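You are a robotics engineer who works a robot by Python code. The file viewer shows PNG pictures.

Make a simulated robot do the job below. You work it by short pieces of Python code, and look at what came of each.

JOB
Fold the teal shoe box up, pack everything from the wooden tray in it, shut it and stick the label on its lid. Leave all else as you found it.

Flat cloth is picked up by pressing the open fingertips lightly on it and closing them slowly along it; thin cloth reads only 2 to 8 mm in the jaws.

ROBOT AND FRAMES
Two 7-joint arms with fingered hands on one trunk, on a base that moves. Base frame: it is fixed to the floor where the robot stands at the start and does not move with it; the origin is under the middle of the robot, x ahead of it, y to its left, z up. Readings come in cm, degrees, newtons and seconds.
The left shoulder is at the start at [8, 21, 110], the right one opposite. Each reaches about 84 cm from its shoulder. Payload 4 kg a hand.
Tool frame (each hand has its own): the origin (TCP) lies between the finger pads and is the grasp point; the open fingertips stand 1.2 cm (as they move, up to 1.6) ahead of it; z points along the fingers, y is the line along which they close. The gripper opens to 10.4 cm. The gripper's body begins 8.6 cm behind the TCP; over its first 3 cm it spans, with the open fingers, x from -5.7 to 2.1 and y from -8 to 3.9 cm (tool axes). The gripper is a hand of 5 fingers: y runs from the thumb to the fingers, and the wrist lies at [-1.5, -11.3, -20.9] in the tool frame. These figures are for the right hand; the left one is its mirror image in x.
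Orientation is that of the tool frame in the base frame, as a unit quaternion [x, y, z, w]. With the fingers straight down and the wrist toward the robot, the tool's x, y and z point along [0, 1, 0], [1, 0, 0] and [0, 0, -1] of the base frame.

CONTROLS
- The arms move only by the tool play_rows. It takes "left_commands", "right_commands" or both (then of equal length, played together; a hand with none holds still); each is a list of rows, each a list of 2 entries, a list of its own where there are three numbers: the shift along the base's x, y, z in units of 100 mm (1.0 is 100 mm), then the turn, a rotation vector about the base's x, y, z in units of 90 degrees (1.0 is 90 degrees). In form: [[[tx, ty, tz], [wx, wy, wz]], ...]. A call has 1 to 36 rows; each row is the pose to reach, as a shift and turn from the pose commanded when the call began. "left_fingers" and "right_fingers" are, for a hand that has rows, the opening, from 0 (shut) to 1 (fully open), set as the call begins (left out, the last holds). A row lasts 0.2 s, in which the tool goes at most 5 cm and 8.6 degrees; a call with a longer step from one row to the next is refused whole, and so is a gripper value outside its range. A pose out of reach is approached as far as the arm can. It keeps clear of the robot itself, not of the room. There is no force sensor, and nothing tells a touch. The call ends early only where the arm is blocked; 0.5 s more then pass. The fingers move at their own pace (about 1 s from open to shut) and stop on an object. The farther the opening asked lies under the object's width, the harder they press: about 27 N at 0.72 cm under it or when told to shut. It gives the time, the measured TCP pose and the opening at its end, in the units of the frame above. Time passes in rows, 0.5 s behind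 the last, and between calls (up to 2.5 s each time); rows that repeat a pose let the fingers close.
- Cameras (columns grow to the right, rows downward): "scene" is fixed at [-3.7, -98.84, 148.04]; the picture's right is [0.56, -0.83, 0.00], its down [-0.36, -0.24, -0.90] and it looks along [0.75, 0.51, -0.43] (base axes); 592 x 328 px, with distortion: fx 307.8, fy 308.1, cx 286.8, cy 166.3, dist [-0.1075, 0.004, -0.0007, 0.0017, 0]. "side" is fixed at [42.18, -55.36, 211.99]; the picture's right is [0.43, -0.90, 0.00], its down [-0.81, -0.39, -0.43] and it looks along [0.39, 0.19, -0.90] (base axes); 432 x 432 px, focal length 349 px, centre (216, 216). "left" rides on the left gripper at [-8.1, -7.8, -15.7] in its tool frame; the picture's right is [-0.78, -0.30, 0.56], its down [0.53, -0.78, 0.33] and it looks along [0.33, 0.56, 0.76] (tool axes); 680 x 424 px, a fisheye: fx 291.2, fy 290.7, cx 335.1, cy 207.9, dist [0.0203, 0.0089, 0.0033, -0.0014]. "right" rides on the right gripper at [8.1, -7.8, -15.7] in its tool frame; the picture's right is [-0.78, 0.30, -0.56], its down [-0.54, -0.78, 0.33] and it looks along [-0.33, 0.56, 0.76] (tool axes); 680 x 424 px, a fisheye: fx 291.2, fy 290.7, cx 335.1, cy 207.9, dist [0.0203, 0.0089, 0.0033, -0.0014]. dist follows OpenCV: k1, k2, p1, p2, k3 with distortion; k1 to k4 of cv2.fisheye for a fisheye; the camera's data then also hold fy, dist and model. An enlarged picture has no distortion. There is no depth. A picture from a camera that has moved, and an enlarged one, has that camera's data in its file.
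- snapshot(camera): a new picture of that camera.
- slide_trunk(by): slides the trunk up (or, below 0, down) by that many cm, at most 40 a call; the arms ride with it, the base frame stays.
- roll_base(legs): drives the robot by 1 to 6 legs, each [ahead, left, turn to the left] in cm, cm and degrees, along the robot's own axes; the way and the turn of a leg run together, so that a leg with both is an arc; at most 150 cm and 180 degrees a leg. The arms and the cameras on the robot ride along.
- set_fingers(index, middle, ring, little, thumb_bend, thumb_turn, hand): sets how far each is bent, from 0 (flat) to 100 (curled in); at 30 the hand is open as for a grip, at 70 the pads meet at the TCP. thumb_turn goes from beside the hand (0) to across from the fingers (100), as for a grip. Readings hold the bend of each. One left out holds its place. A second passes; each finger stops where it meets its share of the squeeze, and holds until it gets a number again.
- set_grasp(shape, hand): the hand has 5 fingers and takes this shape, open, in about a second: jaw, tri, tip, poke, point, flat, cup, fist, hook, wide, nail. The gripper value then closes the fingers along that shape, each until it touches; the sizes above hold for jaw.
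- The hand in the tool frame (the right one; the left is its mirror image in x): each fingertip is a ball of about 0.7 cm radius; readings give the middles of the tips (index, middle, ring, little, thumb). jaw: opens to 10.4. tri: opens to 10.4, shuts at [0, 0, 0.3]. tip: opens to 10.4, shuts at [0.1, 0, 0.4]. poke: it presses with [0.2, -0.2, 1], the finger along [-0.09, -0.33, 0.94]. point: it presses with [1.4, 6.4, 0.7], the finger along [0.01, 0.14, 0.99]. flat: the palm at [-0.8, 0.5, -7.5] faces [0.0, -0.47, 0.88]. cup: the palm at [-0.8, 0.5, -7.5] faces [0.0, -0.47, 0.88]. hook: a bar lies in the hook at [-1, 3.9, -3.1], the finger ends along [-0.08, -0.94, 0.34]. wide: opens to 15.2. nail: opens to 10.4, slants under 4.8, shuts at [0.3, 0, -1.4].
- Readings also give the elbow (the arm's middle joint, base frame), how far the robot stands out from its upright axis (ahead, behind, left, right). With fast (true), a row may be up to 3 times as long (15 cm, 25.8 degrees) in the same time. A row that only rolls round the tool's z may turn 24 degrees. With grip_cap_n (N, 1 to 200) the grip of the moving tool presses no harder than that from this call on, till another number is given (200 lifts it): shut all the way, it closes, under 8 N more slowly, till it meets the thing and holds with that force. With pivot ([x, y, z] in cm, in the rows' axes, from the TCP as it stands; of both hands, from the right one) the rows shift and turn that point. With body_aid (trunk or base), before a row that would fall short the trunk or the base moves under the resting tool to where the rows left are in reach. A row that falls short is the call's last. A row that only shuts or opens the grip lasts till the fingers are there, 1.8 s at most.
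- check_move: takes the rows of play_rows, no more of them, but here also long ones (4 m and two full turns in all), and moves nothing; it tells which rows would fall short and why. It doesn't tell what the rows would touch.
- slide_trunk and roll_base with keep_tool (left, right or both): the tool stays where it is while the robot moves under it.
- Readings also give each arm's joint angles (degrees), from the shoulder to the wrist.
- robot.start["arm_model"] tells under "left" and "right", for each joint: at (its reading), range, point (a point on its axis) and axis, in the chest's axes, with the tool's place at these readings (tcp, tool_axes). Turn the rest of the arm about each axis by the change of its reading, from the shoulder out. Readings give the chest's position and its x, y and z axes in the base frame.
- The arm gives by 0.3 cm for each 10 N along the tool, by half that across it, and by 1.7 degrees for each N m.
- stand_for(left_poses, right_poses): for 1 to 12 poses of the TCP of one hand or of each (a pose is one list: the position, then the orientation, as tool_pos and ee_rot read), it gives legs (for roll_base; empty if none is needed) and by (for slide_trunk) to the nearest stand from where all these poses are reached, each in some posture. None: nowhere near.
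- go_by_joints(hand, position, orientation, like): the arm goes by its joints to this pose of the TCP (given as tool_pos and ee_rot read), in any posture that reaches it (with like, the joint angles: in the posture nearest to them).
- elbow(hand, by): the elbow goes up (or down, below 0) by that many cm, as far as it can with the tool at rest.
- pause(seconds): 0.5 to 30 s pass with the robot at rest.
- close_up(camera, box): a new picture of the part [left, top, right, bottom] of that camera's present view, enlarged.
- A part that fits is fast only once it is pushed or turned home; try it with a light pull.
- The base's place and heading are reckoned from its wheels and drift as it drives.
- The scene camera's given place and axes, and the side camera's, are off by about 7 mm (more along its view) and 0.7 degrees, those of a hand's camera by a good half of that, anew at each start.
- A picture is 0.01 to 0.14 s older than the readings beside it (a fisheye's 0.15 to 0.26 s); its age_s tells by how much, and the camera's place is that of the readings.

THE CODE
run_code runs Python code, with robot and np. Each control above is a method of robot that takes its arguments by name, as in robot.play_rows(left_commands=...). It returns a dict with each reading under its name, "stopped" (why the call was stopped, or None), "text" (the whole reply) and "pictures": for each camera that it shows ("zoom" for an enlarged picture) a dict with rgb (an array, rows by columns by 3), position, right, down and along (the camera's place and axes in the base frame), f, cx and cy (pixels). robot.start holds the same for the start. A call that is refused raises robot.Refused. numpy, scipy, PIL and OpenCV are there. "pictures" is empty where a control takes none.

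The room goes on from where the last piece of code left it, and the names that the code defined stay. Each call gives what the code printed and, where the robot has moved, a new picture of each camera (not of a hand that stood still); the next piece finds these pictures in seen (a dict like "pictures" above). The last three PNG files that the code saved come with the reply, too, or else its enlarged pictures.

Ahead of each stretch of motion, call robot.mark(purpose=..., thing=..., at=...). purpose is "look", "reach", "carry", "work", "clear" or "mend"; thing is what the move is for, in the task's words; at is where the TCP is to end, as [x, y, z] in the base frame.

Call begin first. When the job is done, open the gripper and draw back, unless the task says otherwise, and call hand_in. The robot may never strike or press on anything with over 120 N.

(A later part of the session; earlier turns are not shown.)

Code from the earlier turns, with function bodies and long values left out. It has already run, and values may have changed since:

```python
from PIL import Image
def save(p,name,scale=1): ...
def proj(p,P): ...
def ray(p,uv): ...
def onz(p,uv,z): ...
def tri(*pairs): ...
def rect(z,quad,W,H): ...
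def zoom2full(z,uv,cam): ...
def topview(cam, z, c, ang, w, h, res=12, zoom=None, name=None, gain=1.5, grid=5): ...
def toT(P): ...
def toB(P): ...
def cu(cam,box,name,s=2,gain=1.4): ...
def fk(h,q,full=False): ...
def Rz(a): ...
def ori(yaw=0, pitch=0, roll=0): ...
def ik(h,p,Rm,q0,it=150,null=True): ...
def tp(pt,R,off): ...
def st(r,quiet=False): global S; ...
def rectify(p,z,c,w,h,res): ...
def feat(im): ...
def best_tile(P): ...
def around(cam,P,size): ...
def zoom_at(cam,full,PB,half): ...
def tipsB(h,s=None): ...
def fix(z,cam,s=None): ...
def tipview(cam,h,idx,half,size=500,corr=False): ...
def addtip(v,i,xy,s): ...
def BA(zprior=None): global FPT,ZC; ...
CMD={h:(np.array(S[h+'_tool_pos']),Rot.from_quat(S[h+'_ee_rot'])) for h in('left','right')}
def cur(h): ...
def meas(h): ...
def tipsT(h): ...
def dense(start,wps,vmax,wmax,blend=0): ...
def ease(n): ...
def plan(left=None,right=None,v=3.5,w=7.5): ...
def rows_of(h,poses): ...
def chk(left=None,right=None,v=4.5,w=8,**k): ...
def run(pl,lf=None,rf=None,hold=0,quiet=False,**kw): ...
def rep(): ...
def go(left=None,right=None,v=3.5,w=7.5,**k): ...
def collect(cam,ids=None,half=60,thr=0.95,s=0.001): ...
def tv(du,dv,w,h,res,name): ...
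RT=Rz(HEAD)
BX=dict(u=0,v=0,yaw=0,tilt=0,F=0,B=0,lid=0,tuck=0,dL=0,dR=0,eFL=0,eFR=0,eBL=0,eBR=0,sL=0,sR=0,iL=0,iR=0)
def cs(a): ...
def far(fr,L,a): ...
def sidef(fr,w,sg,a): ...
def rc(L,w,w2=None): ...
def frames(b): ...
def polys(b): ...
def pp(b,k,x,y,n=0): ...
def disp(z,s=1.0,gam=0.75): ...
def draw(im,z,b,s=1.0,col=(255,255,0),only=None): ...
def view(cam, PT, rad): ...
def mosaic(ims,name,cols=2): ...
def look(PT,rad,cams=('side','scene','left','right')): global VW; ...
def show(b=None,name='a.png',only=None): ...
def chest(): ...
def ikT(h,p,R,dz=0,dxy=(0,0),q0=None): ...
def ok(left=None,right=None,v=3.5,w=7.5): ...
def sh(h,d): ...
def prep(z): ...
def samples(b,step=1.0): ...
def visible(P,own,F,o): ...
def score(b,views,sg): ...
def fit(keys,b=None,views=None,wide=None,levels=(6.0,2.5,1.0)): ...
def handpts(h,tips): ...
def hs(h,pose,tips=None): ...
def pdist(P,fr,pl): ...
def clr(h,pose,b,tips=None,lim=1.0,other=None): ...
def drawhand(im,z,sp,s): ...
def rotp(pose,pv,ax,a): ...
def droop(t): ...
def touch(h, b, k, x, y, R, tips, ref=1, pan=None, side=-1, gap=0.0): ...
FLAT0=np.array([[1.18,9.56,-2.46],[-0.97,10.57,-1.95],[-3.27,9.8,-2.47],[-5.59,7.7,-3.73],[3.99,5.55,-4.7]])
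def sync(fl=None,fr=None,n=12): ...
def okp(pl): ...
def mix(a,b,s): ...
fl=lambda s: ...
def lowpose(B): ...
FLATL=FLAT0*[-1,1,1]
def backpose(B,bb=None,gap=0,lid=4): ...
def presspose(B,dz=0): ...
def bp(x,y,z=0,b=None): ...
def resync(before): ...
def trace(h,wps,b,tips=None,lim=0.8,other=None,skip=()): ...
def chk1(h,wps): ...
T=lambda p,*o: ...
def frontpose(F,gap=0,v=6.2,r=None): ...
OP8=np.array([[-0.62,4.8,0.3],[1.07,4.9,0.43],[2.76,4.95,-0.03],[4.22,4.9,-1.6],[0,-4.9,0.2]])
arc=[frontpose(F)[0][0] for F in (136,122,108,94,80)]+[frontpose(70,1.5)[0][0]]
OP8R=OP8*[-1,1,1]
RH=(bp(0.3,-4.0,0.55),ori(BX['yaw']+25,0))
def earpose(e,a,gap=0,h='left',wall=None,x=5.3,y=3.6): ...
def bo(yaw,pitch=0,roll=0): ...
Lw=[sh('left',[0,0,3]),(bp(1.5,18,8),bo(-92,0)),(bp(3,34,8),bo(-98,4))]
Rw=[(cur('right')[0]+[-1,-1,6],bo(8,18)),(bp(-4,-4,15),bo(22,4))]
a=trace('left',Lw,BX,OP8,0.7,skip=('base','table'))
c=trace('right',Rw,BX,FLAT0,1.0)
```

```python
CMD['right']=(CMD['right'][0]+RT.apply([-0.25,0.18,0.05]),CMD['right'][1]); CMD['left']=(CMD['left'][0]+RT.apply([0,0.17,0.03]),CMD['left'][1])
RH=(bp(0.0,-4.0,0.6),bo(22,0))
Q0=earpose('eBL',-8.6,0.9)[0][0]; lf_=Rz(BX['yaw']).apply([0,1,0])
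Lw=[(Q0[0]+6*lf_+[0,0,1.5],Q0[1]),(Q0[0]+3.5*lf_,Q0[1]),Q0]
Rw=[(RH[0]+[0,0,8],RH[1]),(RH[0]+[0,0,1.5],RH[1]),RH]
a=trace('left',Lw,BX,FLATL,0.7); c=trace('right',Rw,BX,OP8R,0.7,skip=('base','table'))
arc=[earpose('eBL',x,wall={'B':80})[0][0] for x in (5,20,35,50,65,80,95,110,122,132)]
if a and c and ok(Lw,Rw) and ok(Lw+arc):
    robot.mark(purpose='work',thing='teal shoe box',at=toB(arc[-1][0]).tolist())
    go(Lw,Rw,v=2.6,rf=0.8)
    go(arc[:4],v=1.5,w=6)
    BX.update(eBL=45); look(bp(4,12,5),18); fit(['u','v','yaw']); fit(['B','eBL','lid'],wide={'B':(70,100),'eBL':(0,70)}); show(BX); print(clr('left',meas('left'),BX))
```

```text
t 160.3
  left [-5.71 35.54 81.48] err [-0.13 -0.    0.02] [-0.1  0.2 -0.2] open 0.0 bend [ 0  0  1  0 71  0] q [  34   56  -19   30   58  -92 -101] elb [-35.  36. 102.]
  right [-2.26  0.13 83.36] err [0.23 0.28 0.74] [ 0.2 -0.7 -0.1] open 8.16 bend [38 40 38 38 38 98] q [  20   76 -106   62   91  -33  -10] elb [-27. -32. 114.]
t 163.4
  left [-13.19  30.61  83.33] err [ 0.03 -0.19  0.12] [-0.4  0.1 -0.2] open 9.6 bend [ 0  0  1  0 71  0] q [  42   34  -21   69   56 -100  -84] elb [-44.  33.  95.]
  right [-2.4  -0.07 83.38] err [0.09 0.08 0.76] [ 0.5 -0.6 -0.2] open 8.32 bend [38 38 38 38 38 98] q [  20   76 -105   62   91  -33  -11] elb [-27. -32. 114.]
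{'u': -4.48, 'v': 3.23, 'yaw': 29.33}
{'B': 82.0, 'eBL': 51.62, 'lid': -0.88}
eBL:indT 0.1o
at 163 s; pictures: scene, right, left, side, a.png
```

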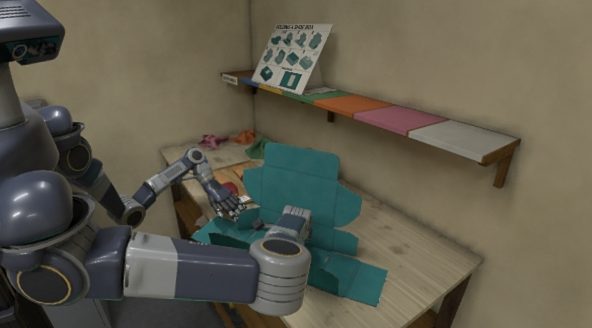

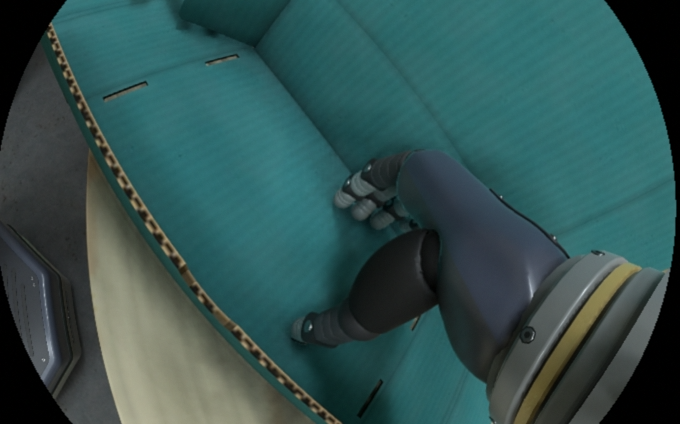

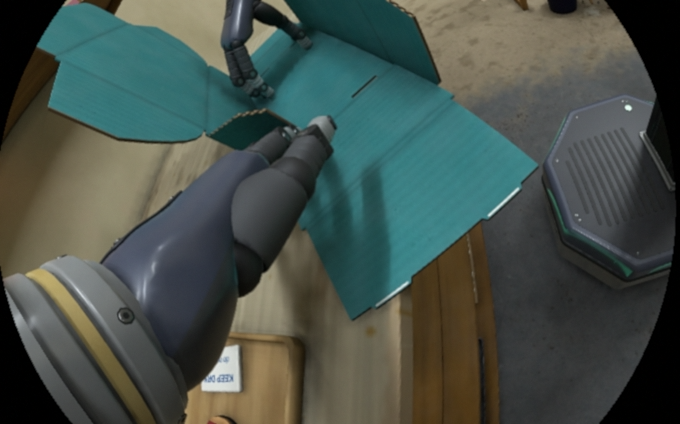

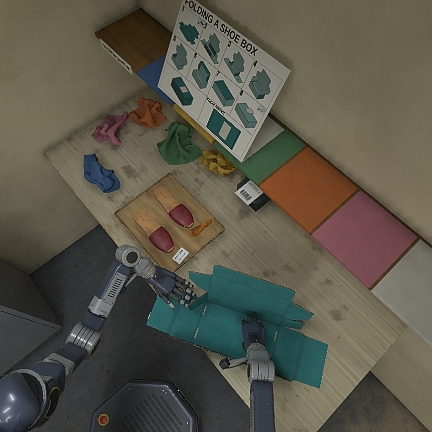

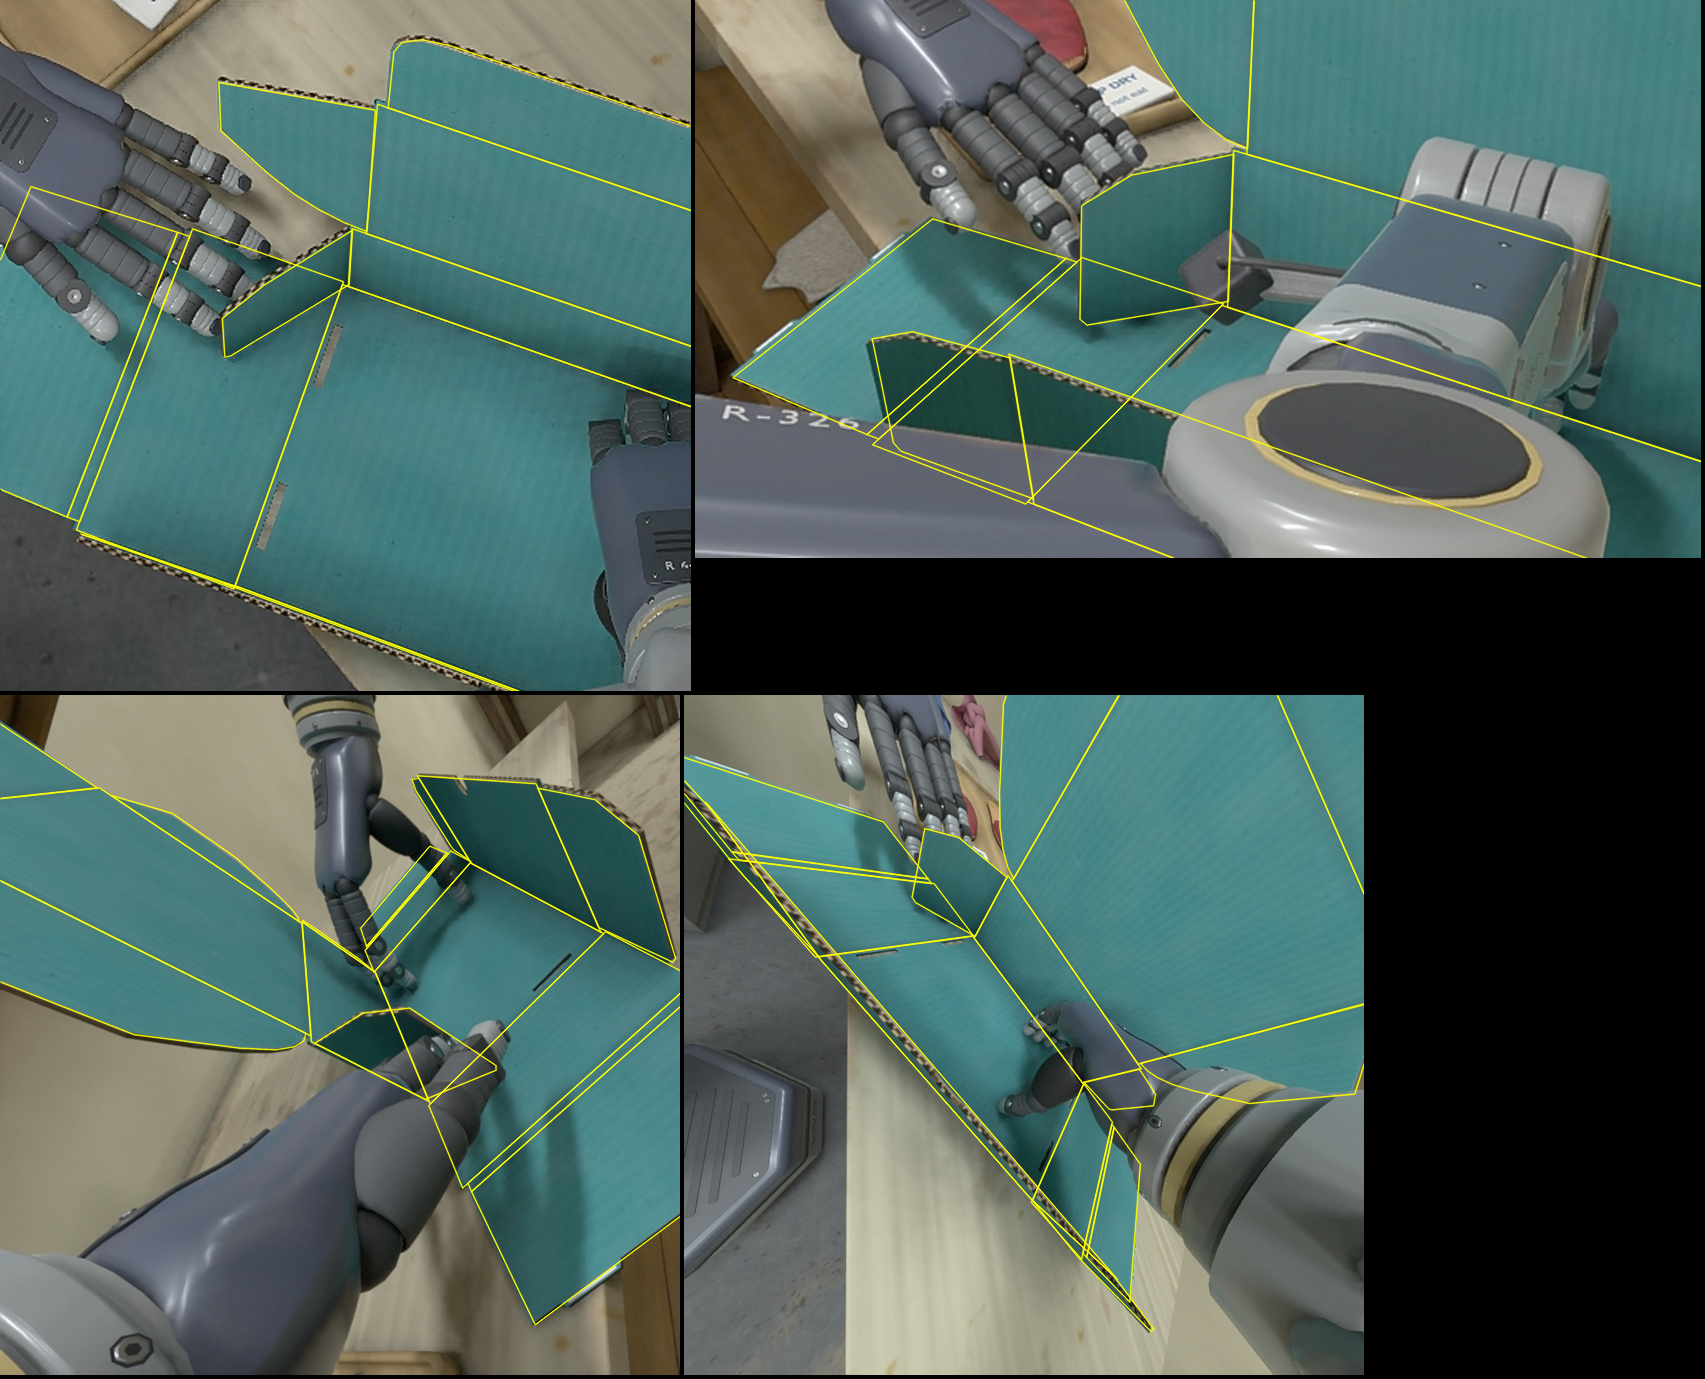

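```python
arc=[earpose('eBL',x,wall={'B':80},x=np.interp(x,[50,100],[4.8,5.2]))[0][0] for x in (65,80,95,110,122,133)] if False else [earpose('eBL',a_,wall={'B':80},x=np.interp(a_,[50,100],[4.8,5.2]))[0][0] for a_ in (65,80,95,110,122,133)]
if ok(arc):
    go(arc,v=1.5,w=6)
    BX.update(eBL=128); look(bp(2,10,5),18); fit(['u','v','yaw']); fit(['B','eBL','lid'],wide={'B':(60,95),'eBL':(100,145)}); show(BX); print(clr('left',meas('left'),BX))
```

```text
t 166.6
  left [-14.75  20.    83.55] err [ 0.08 -0.22  0.17] [-0.5 -0.2 -0. ] open 0.02 bend [ 0  0  1  0 71  0] q [ 34  10 -23 100  36 -79 -45] elb [-52.  25.  91.]
  right [-2.38 -0.06 83.36] err [0.11 0.09 0.74] [ 0.5 -0.6 -0.2] open 8.13 bend [38 38 38 38 39 99] q [  20   76 -105   62   91  -33  -11] elb [-27. -32. 114.]
{'u': -4.33, 'v': 3.08, 'yaw': 29.24}
{'B': 73.38, 'eBL': 131.62, 'lid': 1.0}
eBL:midT 0.1o
at 167 s; pictures: scene, left, side, a.png
```

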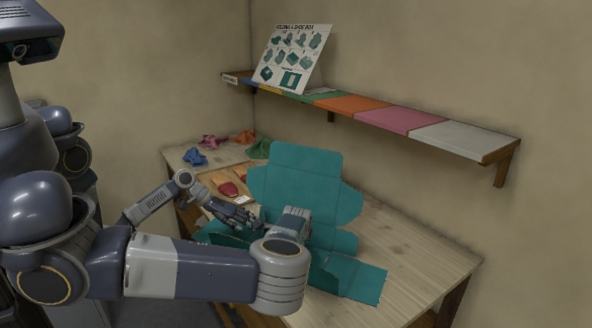

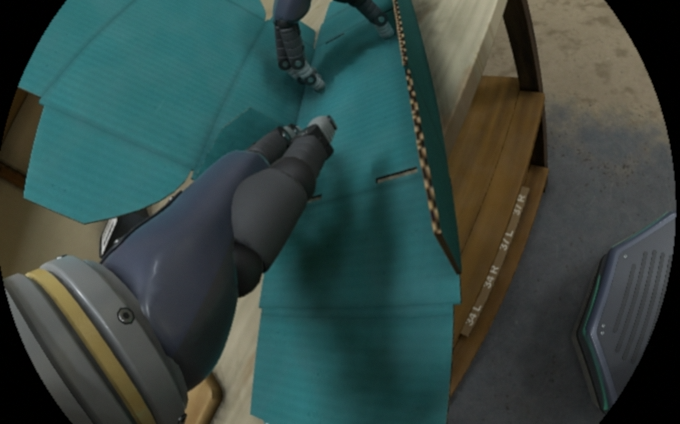

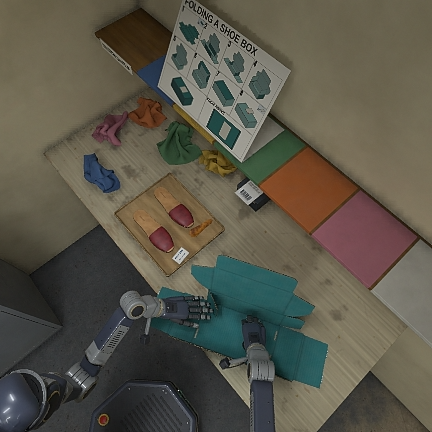

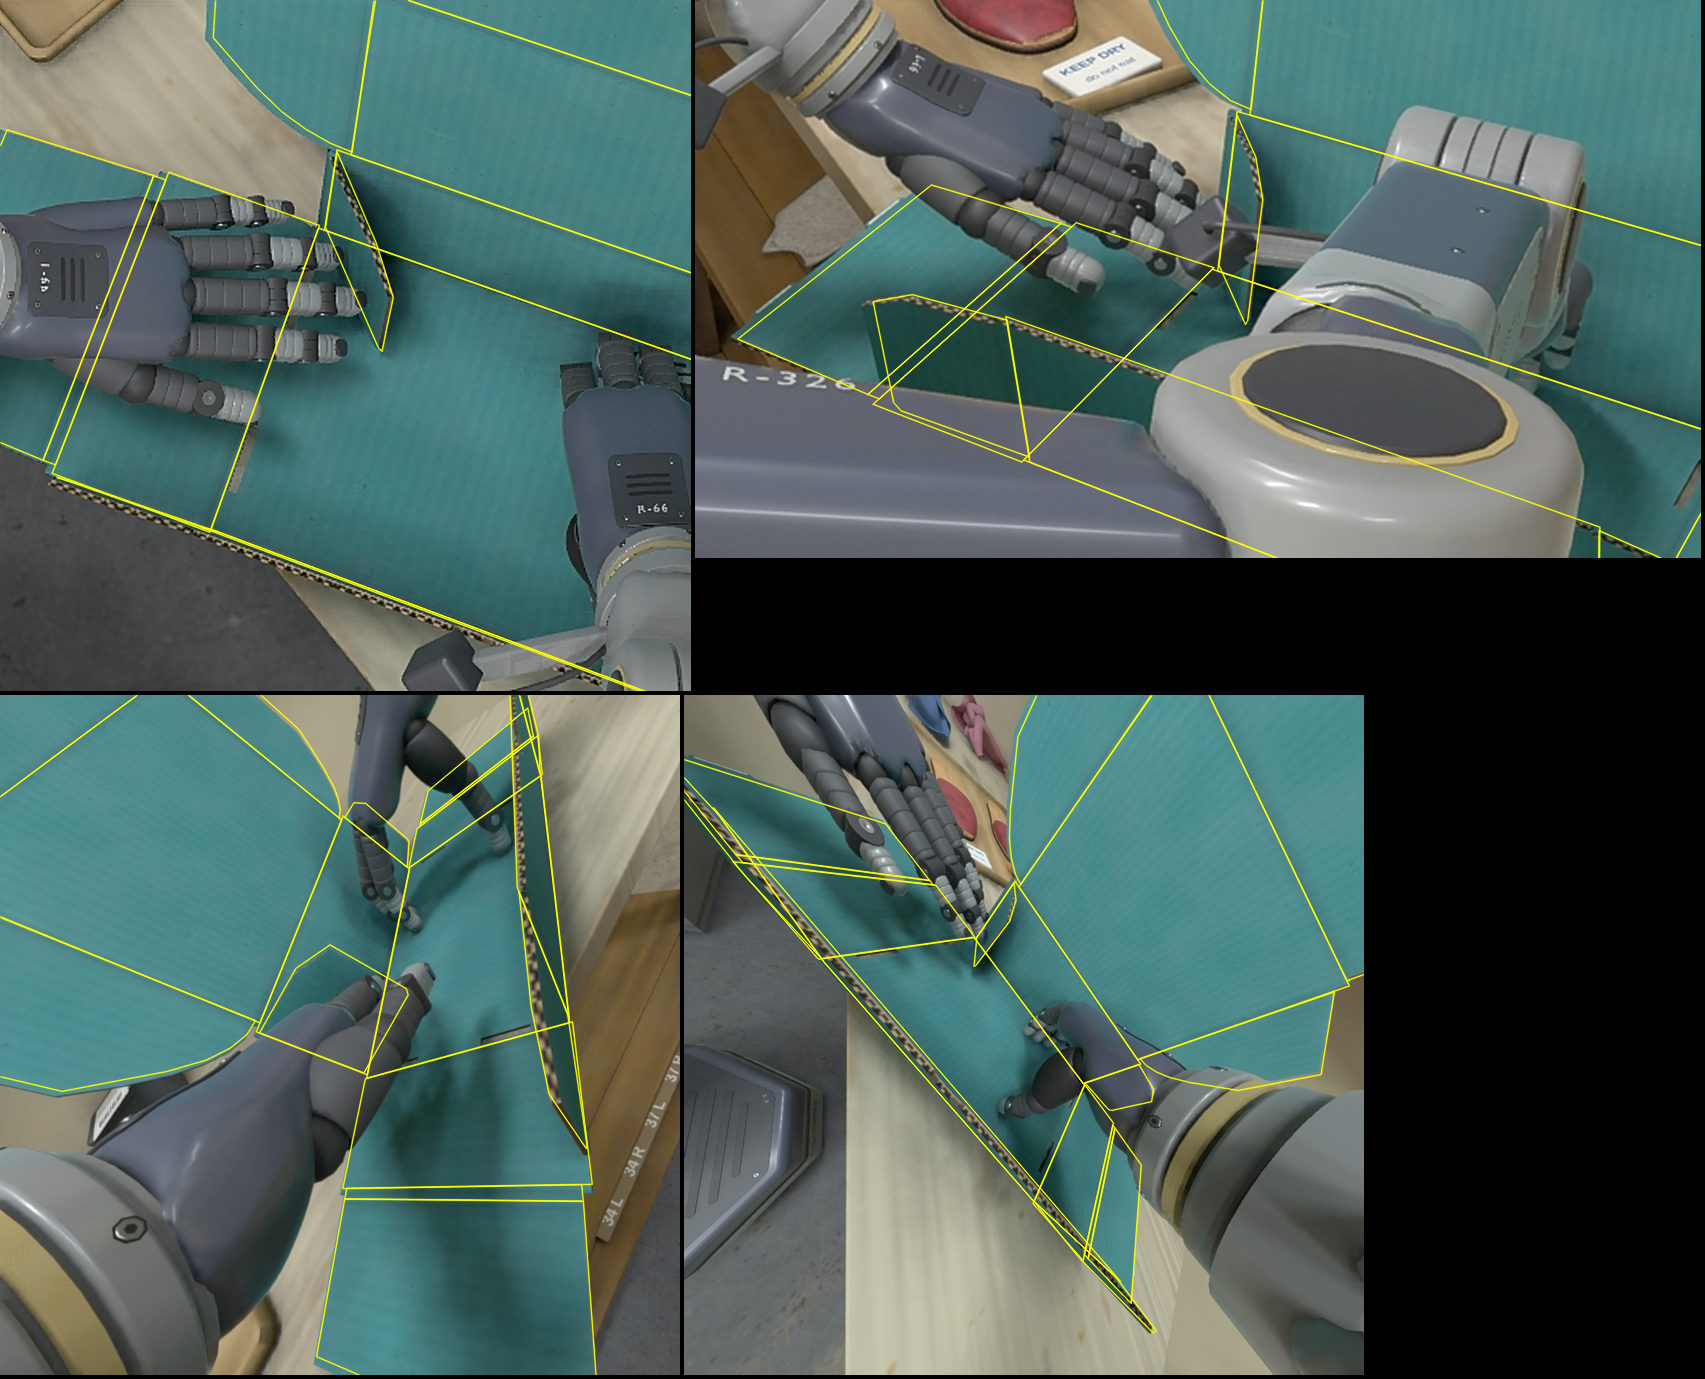

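```python
BX.update(u=-4.45,v=3.3,yaw=29.4)
st(robot.pause(seconds=25),True)
BX.update(eBL=80,B=76)
Q0=earpose('eFL',-1.4,0.9)[0][0]; fw=Rz(BX['yaw']).apply([1,0,0])
TL=lambda p,*o: tp(p,bo(*o),FLATL[1])
Lw=[earpose('eBL',a_,wall={'B':76})[0][0] for a_ in (110,85)]+[TL(bp(0,20,4.5),-74,6),TL(bp(-5,25,5),-66,6),TL(bp(-10.5,24.2,4.4),-54,6),Q0]
a=trace('left',Lw,{**BX,'eBL':60},FLATL,0.7,skip=('eBL',))
arc=[earpose('eFL',a_,wall={'F':87})[0][0] for a_ in (10,25,40,55,70,85,100,112,123,133)]
for q,a_ in zip(arc,(10,25,40,55,70,85,100,112,123,133)): print(a_,clr('left',q,{**BX,'eFL':a_,'F':87},FLATL,0.6))
if a and ok(Lw+arc):
    robot.mark(purpose='reach',thing='teal shoe box',at=toB(Q0[0]).tolist())
    go(Lw,v=2.8)
    look(bp(0,12,5),20); fit(['B','eBL','lid','F','eFL'],wide={'B':(60,95),'eBL':(40,120)}); show(BX)
```

```text
10 eFL:ringT 0.0o
25 eFL:ringT 0.0o
40 eFL:midT 0.0o
55 eFL:midT 0.0o
70 eFL:midT 0.0o
85 eFL:midT -0.0o
100 eFL:midT -0.0o
112 eFL:midT -0.0o, eBL:litT -0.6o
123 eFL:midT 0.0o, eBL:litD -0.7i
133 eFL:indT -0.0o, eBL:litD -0.8o
t 196.3
  left [-33.64  16.34  82.46] err [-0.01 -0.19  0.01] [-0.4 -0.2 -0. ] open 0.02 bend [ 0  0  1  0 71  0] q [ 20 -44 -10 132  20 -53 -40] elb [-75.  15. 101.]
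  right [-2.22  0.13 83.49] err [0.27 0.29 0.87] [ 0.2 -0.4 -0.3] open 8.31 bend [38 39 38 38 38 99] q [  20   76 -105   61   92  -33  -11] elb [-27. -31. 114.]
{'B': 68.25, 'eBL': 78.25, 'lid': 1.38, 'F': 85.62, 'eFL': -0.25}
at 196 s; pictures: scene, left, side, a.png
```

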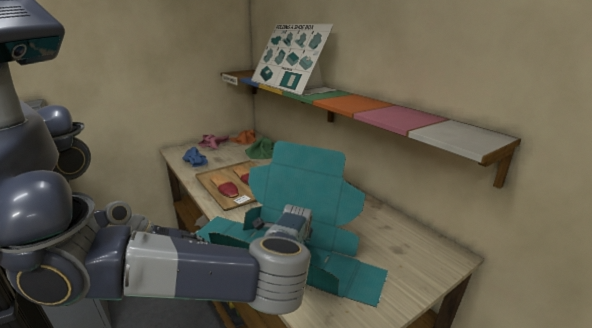

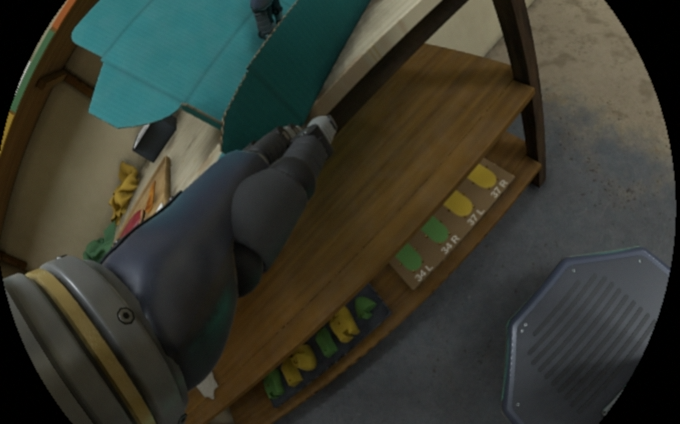

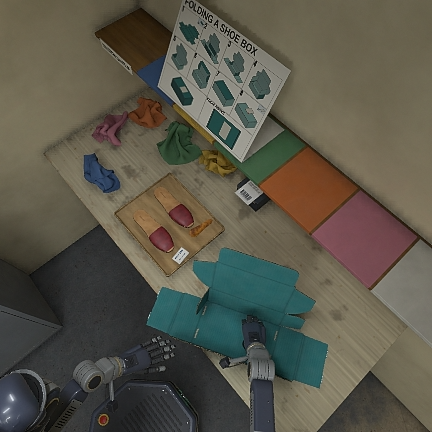

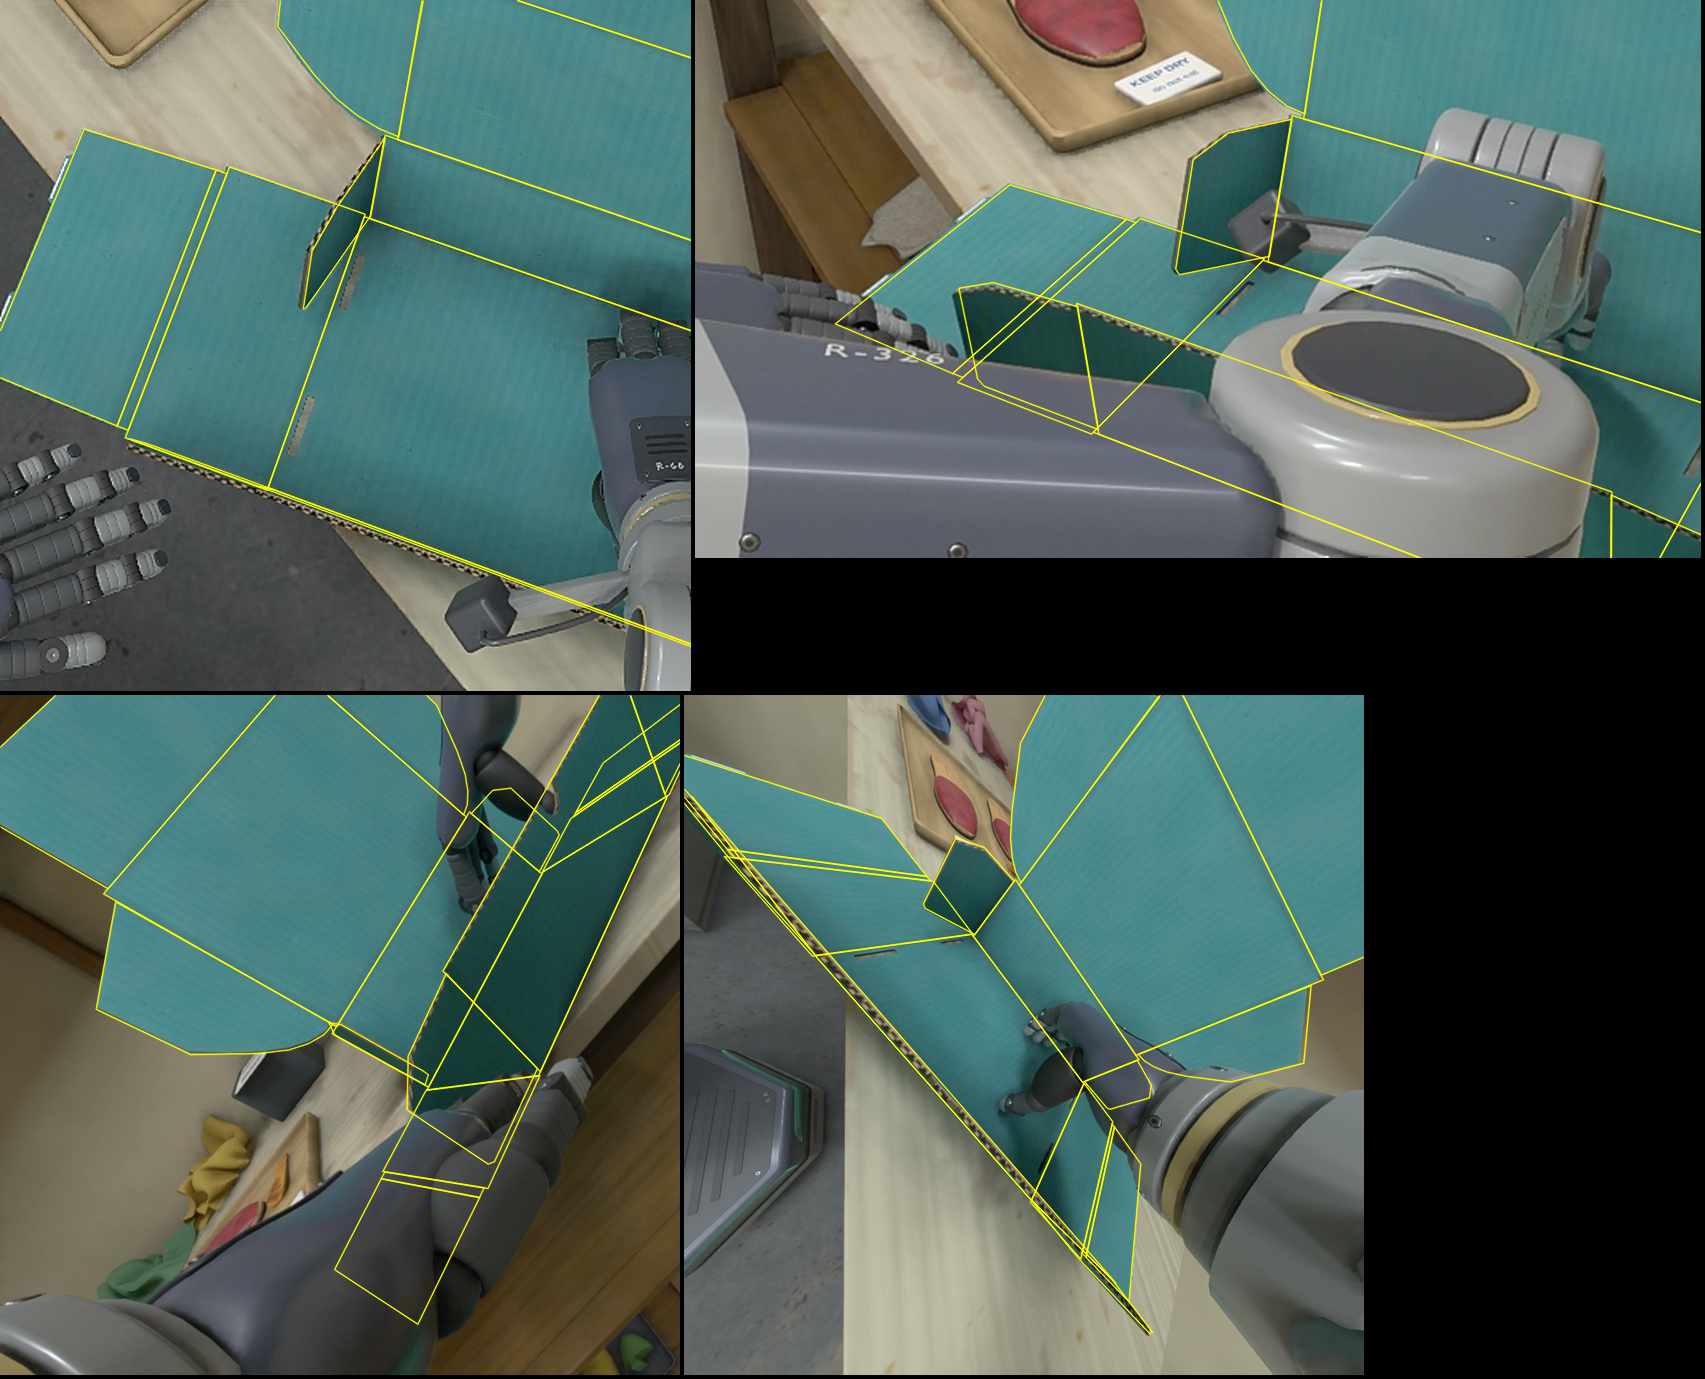

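```python
def earpose(e,a,gap=0,h='left',wall=None,x=5.3,y=3.6,roll=0):
    b={**BX,e:a}; b.update(wall or {}); sg=1 if h=='left' else -1
    if e[1]=='B': yw=np.interp(a,[-10,40,90,135],[-104,-102,-88,-66])
    else: yw=np.interp(a,[-10,40,90,135],[-45,-58,-82,-98])
    R=ori(BX['yaw']+sg*yw,6,sg*roll); tips=FLATL if h=='left' else FLAT0
    return touch(h,b,e,x,y,R,tips,ref=1,pan=[e],gap=gap),b
As=(10,25,40,55,70,85,100,112,123,133)
fe=lambda a_,gap=0: earpose('eFL',a_,gap,wall={'F':86},x=np.interp(a_,[60,133],[5.3,5.6]),y=np.interp(a_,[0,60,133],[3.2,3.2,3.4]),roll=np.interp(a_,[40,110],[0,35]))[0][0]
arc=[fe(a_) for a_ in As]
for q,a_ in zip(arc,As): print(a_,clr('left',q,{**BX,'eFL':a_,'F':86},FLATL,0.7))
if ok(arc):
    robot.mark(purpose='work',thing='teal shoe box',at=toB(arc[-1][0]).tolist())
    go(arc,v=1.6,w=6.5)
    BX.update(eFL=128); look(bp(-2,10,5),18); fit(['F','eFL','B','eBL'],wide={'F':(65,95),'eFL':(100,145)}); show(BX); print(clr('left',meas('left'),BX))
```

```text
10 eFL:ringT 0.0o
25 eFL:ringT 0.0o
40 eFL:midT 0.0o
55 eFL:midT -0.0o
70 eFL:midT -0.0o
85 eFL:midT -0.0o
100 eFL:midT 0.0o
112 eFL:midT -0.0o
123 eFL:indT -0.0o
133 eFL:indT -0.0o
t 200.8
  left [-15.48  20.74  82.83] err [ 0.09 -0.24  0.03] [-0.3  0.  -0.2] open 0.02 bend [ 0  0  0  0 71  0] q [   9   -3    6  105   43  -70 -101] elb [-58.  22.  91.]
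  right [-2.21  0.15 83.48] err [0.28 0.3  0.86] [ 0.2 -0.4 -0.3] open 8.3 bend [38 39 38 38 38 99] q [  20   76 -105   61   91  -33  -11] elb [-27. -31. 115.]
{'F': 80.38, 'eFL': 134.62, 'B': 68.25, 'eBL': 78.38}
eFL:indT 0.1o
at 201 s; pictures: scene, left, side, a.png
```

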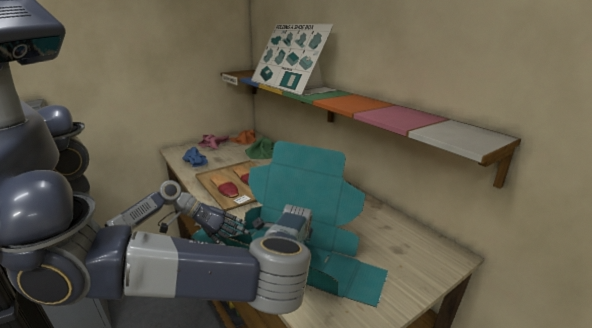

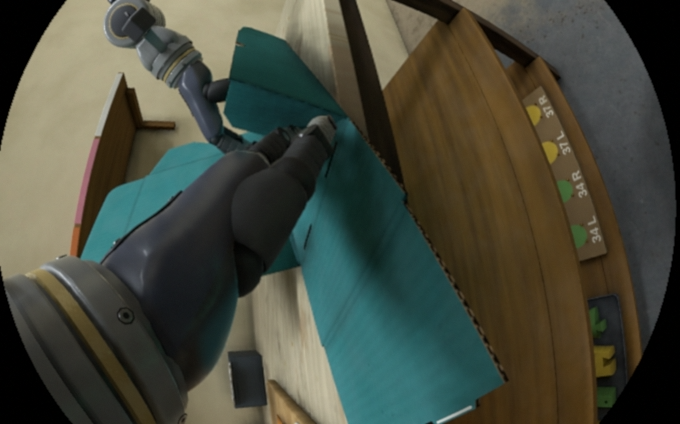

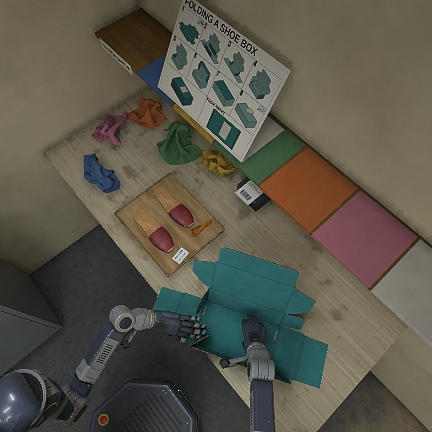

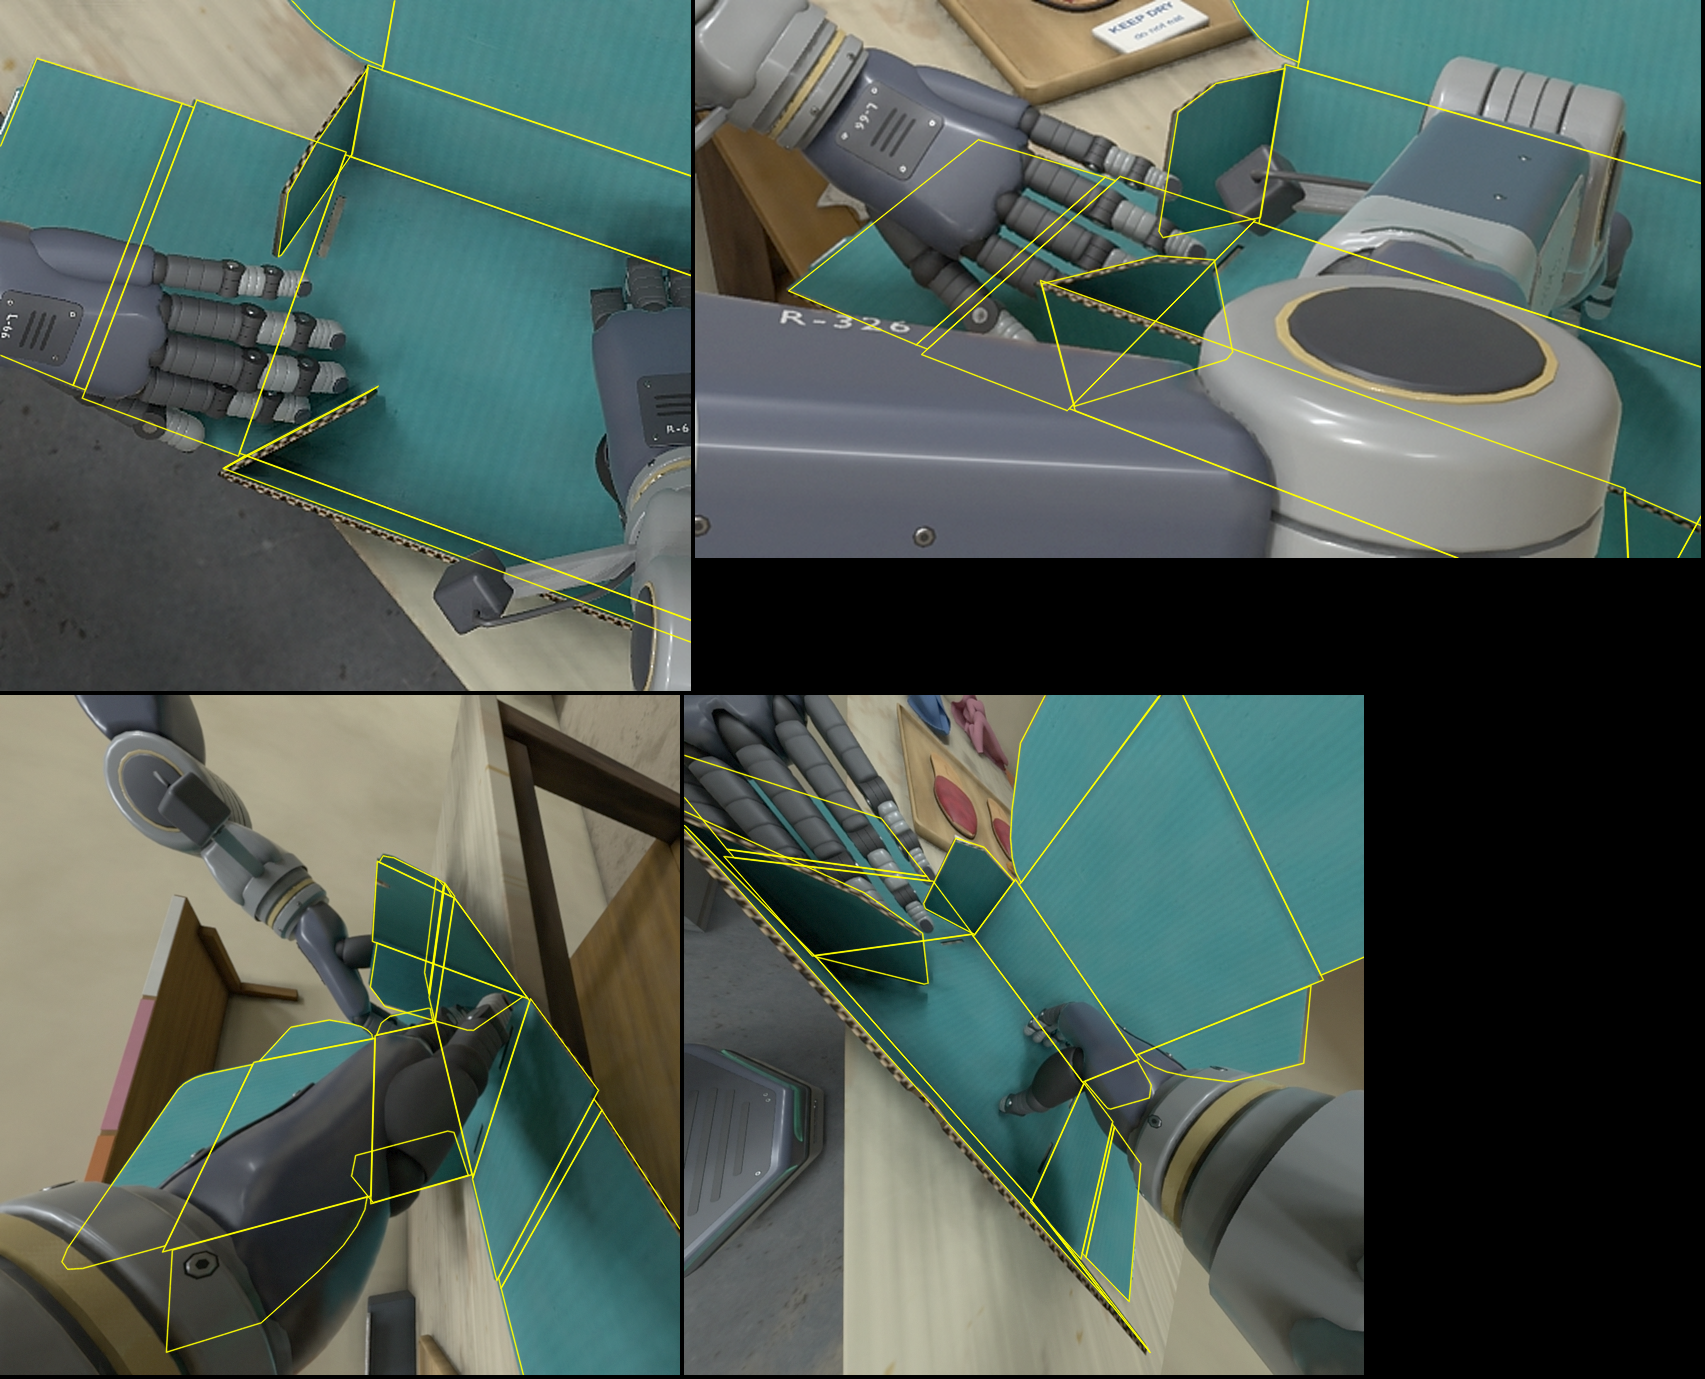

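```python
import inspect
print(BX)
rep()
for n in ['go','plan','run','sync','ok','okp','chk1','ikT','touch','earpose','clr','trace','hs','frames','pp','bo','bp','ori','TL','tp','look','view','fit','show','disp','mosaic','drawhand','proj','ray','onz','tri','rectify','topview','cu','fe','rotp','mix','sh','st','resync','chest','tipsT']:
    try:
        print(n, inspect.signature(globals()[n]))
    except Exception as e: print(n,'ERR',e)
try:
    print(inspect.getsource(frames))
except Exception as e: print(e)
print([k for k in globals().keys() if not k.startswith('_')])
```

```text
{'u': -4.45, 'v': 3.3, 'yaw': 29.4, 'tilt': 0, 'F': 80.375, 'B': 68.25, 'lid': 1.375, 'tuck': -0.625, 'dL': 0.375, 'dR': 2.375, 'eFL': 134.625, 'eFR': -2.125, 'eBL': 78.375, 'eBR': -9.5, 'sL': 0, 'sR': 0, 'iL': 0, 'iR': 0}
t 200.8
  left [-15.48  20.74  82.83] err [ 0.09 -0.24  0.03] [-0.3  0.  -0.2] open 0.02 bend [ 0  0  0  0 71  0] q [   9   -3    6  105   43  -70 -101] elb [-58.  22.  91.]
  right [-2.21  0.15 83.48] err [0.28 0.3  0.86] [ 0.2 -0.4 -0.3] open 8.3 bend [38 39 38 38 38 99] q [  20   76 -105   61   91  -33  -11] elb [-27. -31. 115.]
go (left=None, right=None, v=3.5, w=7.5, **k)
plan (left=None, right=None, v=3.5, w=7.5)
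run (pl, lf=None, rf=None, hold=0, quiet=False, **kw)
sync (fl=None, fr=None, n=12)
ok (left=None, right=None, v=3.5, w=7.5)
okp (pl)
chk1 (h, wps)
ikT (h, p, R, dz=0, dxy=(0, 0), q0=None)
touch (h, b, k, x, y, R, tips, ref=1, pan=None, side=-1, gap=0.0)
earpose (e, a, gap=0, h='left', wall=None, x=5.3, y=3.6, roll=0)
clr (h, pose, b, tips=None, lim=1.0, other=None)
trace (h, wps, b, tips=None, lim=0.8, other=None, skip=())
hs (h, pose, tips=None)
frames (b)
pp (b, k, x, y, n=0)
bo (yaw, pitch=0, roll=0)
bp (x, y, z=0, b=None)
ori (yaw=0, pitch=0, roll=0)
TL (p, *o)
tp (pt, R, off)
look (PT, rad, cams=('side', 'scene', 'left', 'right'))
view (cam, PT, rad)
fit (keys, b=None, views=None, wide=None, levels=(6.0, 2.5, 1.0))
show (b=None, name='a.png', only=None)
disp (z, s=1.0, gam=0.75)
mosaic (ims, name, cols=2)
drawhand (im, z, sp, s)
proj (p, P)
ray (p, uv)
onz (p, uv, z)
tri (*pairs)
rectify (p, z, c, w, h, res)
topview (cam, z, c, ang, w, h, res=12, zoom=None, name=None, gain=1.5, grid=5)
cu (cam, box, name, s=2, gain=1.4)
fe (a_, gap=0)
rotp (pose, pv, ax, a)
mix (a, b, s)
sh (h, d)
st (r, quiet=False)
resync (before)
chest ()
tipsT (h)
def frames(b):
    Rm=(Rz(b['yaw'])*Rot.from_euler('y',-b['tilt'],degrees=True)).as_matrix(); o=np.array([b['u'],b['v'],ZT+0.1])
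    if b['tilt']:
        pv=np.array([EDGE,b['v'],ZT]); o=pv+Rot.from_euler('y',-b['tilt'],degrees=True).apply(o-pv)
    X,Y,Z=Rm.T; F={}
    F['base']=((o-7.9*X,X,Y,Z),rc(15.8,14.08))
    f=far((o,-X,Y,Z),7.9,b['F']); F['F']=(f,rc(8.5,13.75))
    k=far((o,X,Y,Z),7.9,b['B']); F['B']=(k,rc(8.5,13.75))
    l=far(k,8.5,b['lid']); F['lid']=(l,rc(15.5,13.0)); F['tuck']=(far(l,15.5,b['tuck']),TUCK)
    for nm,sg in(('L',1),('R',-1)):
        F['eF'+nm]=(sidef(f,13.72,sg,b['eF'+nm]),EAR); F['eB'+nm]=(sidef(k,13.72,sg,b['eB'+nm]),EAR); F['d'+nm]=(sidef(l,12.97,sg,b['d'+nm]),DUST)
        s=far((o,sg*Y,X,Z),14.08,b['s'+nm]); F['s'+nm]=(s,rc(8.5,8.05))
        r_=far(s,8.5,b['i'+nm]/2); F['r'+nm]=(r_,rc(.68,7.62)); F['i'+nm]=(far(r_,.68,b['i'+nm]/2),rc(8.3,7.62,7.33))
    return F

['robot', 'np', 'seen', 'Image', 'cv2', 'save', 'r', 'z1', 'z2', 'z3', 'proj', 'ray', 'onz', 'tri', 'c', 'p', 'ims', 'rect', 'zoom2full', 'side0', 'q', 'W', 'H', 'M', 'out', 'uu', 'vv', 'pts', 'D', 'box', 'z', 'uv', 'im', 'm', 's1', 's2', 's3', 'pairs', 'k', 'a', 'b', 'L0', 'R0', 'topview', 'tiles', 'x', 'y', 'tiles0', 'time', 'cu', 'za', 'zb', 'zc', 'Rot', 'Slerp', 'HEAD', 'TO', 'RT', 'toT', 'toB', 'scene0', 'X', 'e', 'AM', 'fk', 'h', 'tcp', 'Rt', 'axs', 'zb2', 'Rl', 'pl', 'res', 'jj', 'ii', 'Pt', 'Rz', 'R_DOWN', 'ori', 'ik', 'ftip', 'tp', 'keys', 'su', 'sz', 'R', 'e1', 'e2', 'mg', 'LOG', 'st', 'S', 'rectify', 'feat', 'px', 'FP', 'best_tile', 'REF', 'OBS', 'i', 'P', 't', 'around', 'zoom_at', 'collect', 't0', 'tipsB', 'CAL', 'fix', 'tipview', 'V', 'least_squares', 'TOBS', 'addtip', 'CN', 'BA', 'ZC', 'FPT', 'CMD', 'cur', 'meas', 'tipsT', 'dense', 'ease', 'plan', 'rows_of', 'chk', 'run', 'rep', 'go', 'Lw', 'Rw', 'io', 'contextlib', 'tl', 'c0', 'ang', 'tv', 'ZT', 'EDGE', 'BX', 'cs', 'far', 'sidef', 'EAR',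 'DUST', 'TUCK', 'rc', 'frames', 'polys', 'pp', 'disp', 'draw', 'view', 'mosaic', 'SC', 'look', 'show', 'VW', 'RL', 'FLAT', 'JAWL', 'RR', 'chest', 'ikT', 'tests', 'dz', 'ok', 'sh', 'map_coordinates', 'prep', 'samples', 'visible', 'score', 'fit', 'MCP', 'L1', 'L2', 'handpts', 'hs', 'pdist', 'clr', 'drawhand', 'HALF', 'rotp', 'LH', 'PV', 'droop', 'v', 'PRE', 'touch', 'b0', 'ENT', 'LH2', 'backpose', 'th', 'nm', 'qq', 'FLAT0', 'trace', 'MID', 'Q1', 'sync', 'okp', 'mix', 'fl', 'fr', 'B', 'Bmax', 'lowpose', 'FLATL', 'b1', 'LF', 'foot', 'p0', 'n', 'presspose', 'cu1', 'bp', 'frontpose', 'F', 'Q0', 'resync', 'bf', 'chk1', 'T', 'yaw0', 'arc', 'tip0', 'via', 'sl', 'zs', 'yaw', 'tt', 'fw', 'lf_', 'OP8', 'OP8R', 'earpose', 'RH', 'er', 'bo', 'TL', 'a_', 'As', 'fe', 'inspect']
at 201 s; pictures: none, as the robot has not moved
```

```python
look(bp(0,8,4),28)
show(BX)
Image.fromarray(robot.snapshot(camera='side')['pictures']['side']['rgb']).resize((864,864)).save('b.png')
Image.fromarray(robot.snapshot(camera='scene')['pictures']['scene']['rgb']).resize((1184,656)).save('c.png')
```

```text
at 201 s; pictures: a.png, b.png, c.png
```

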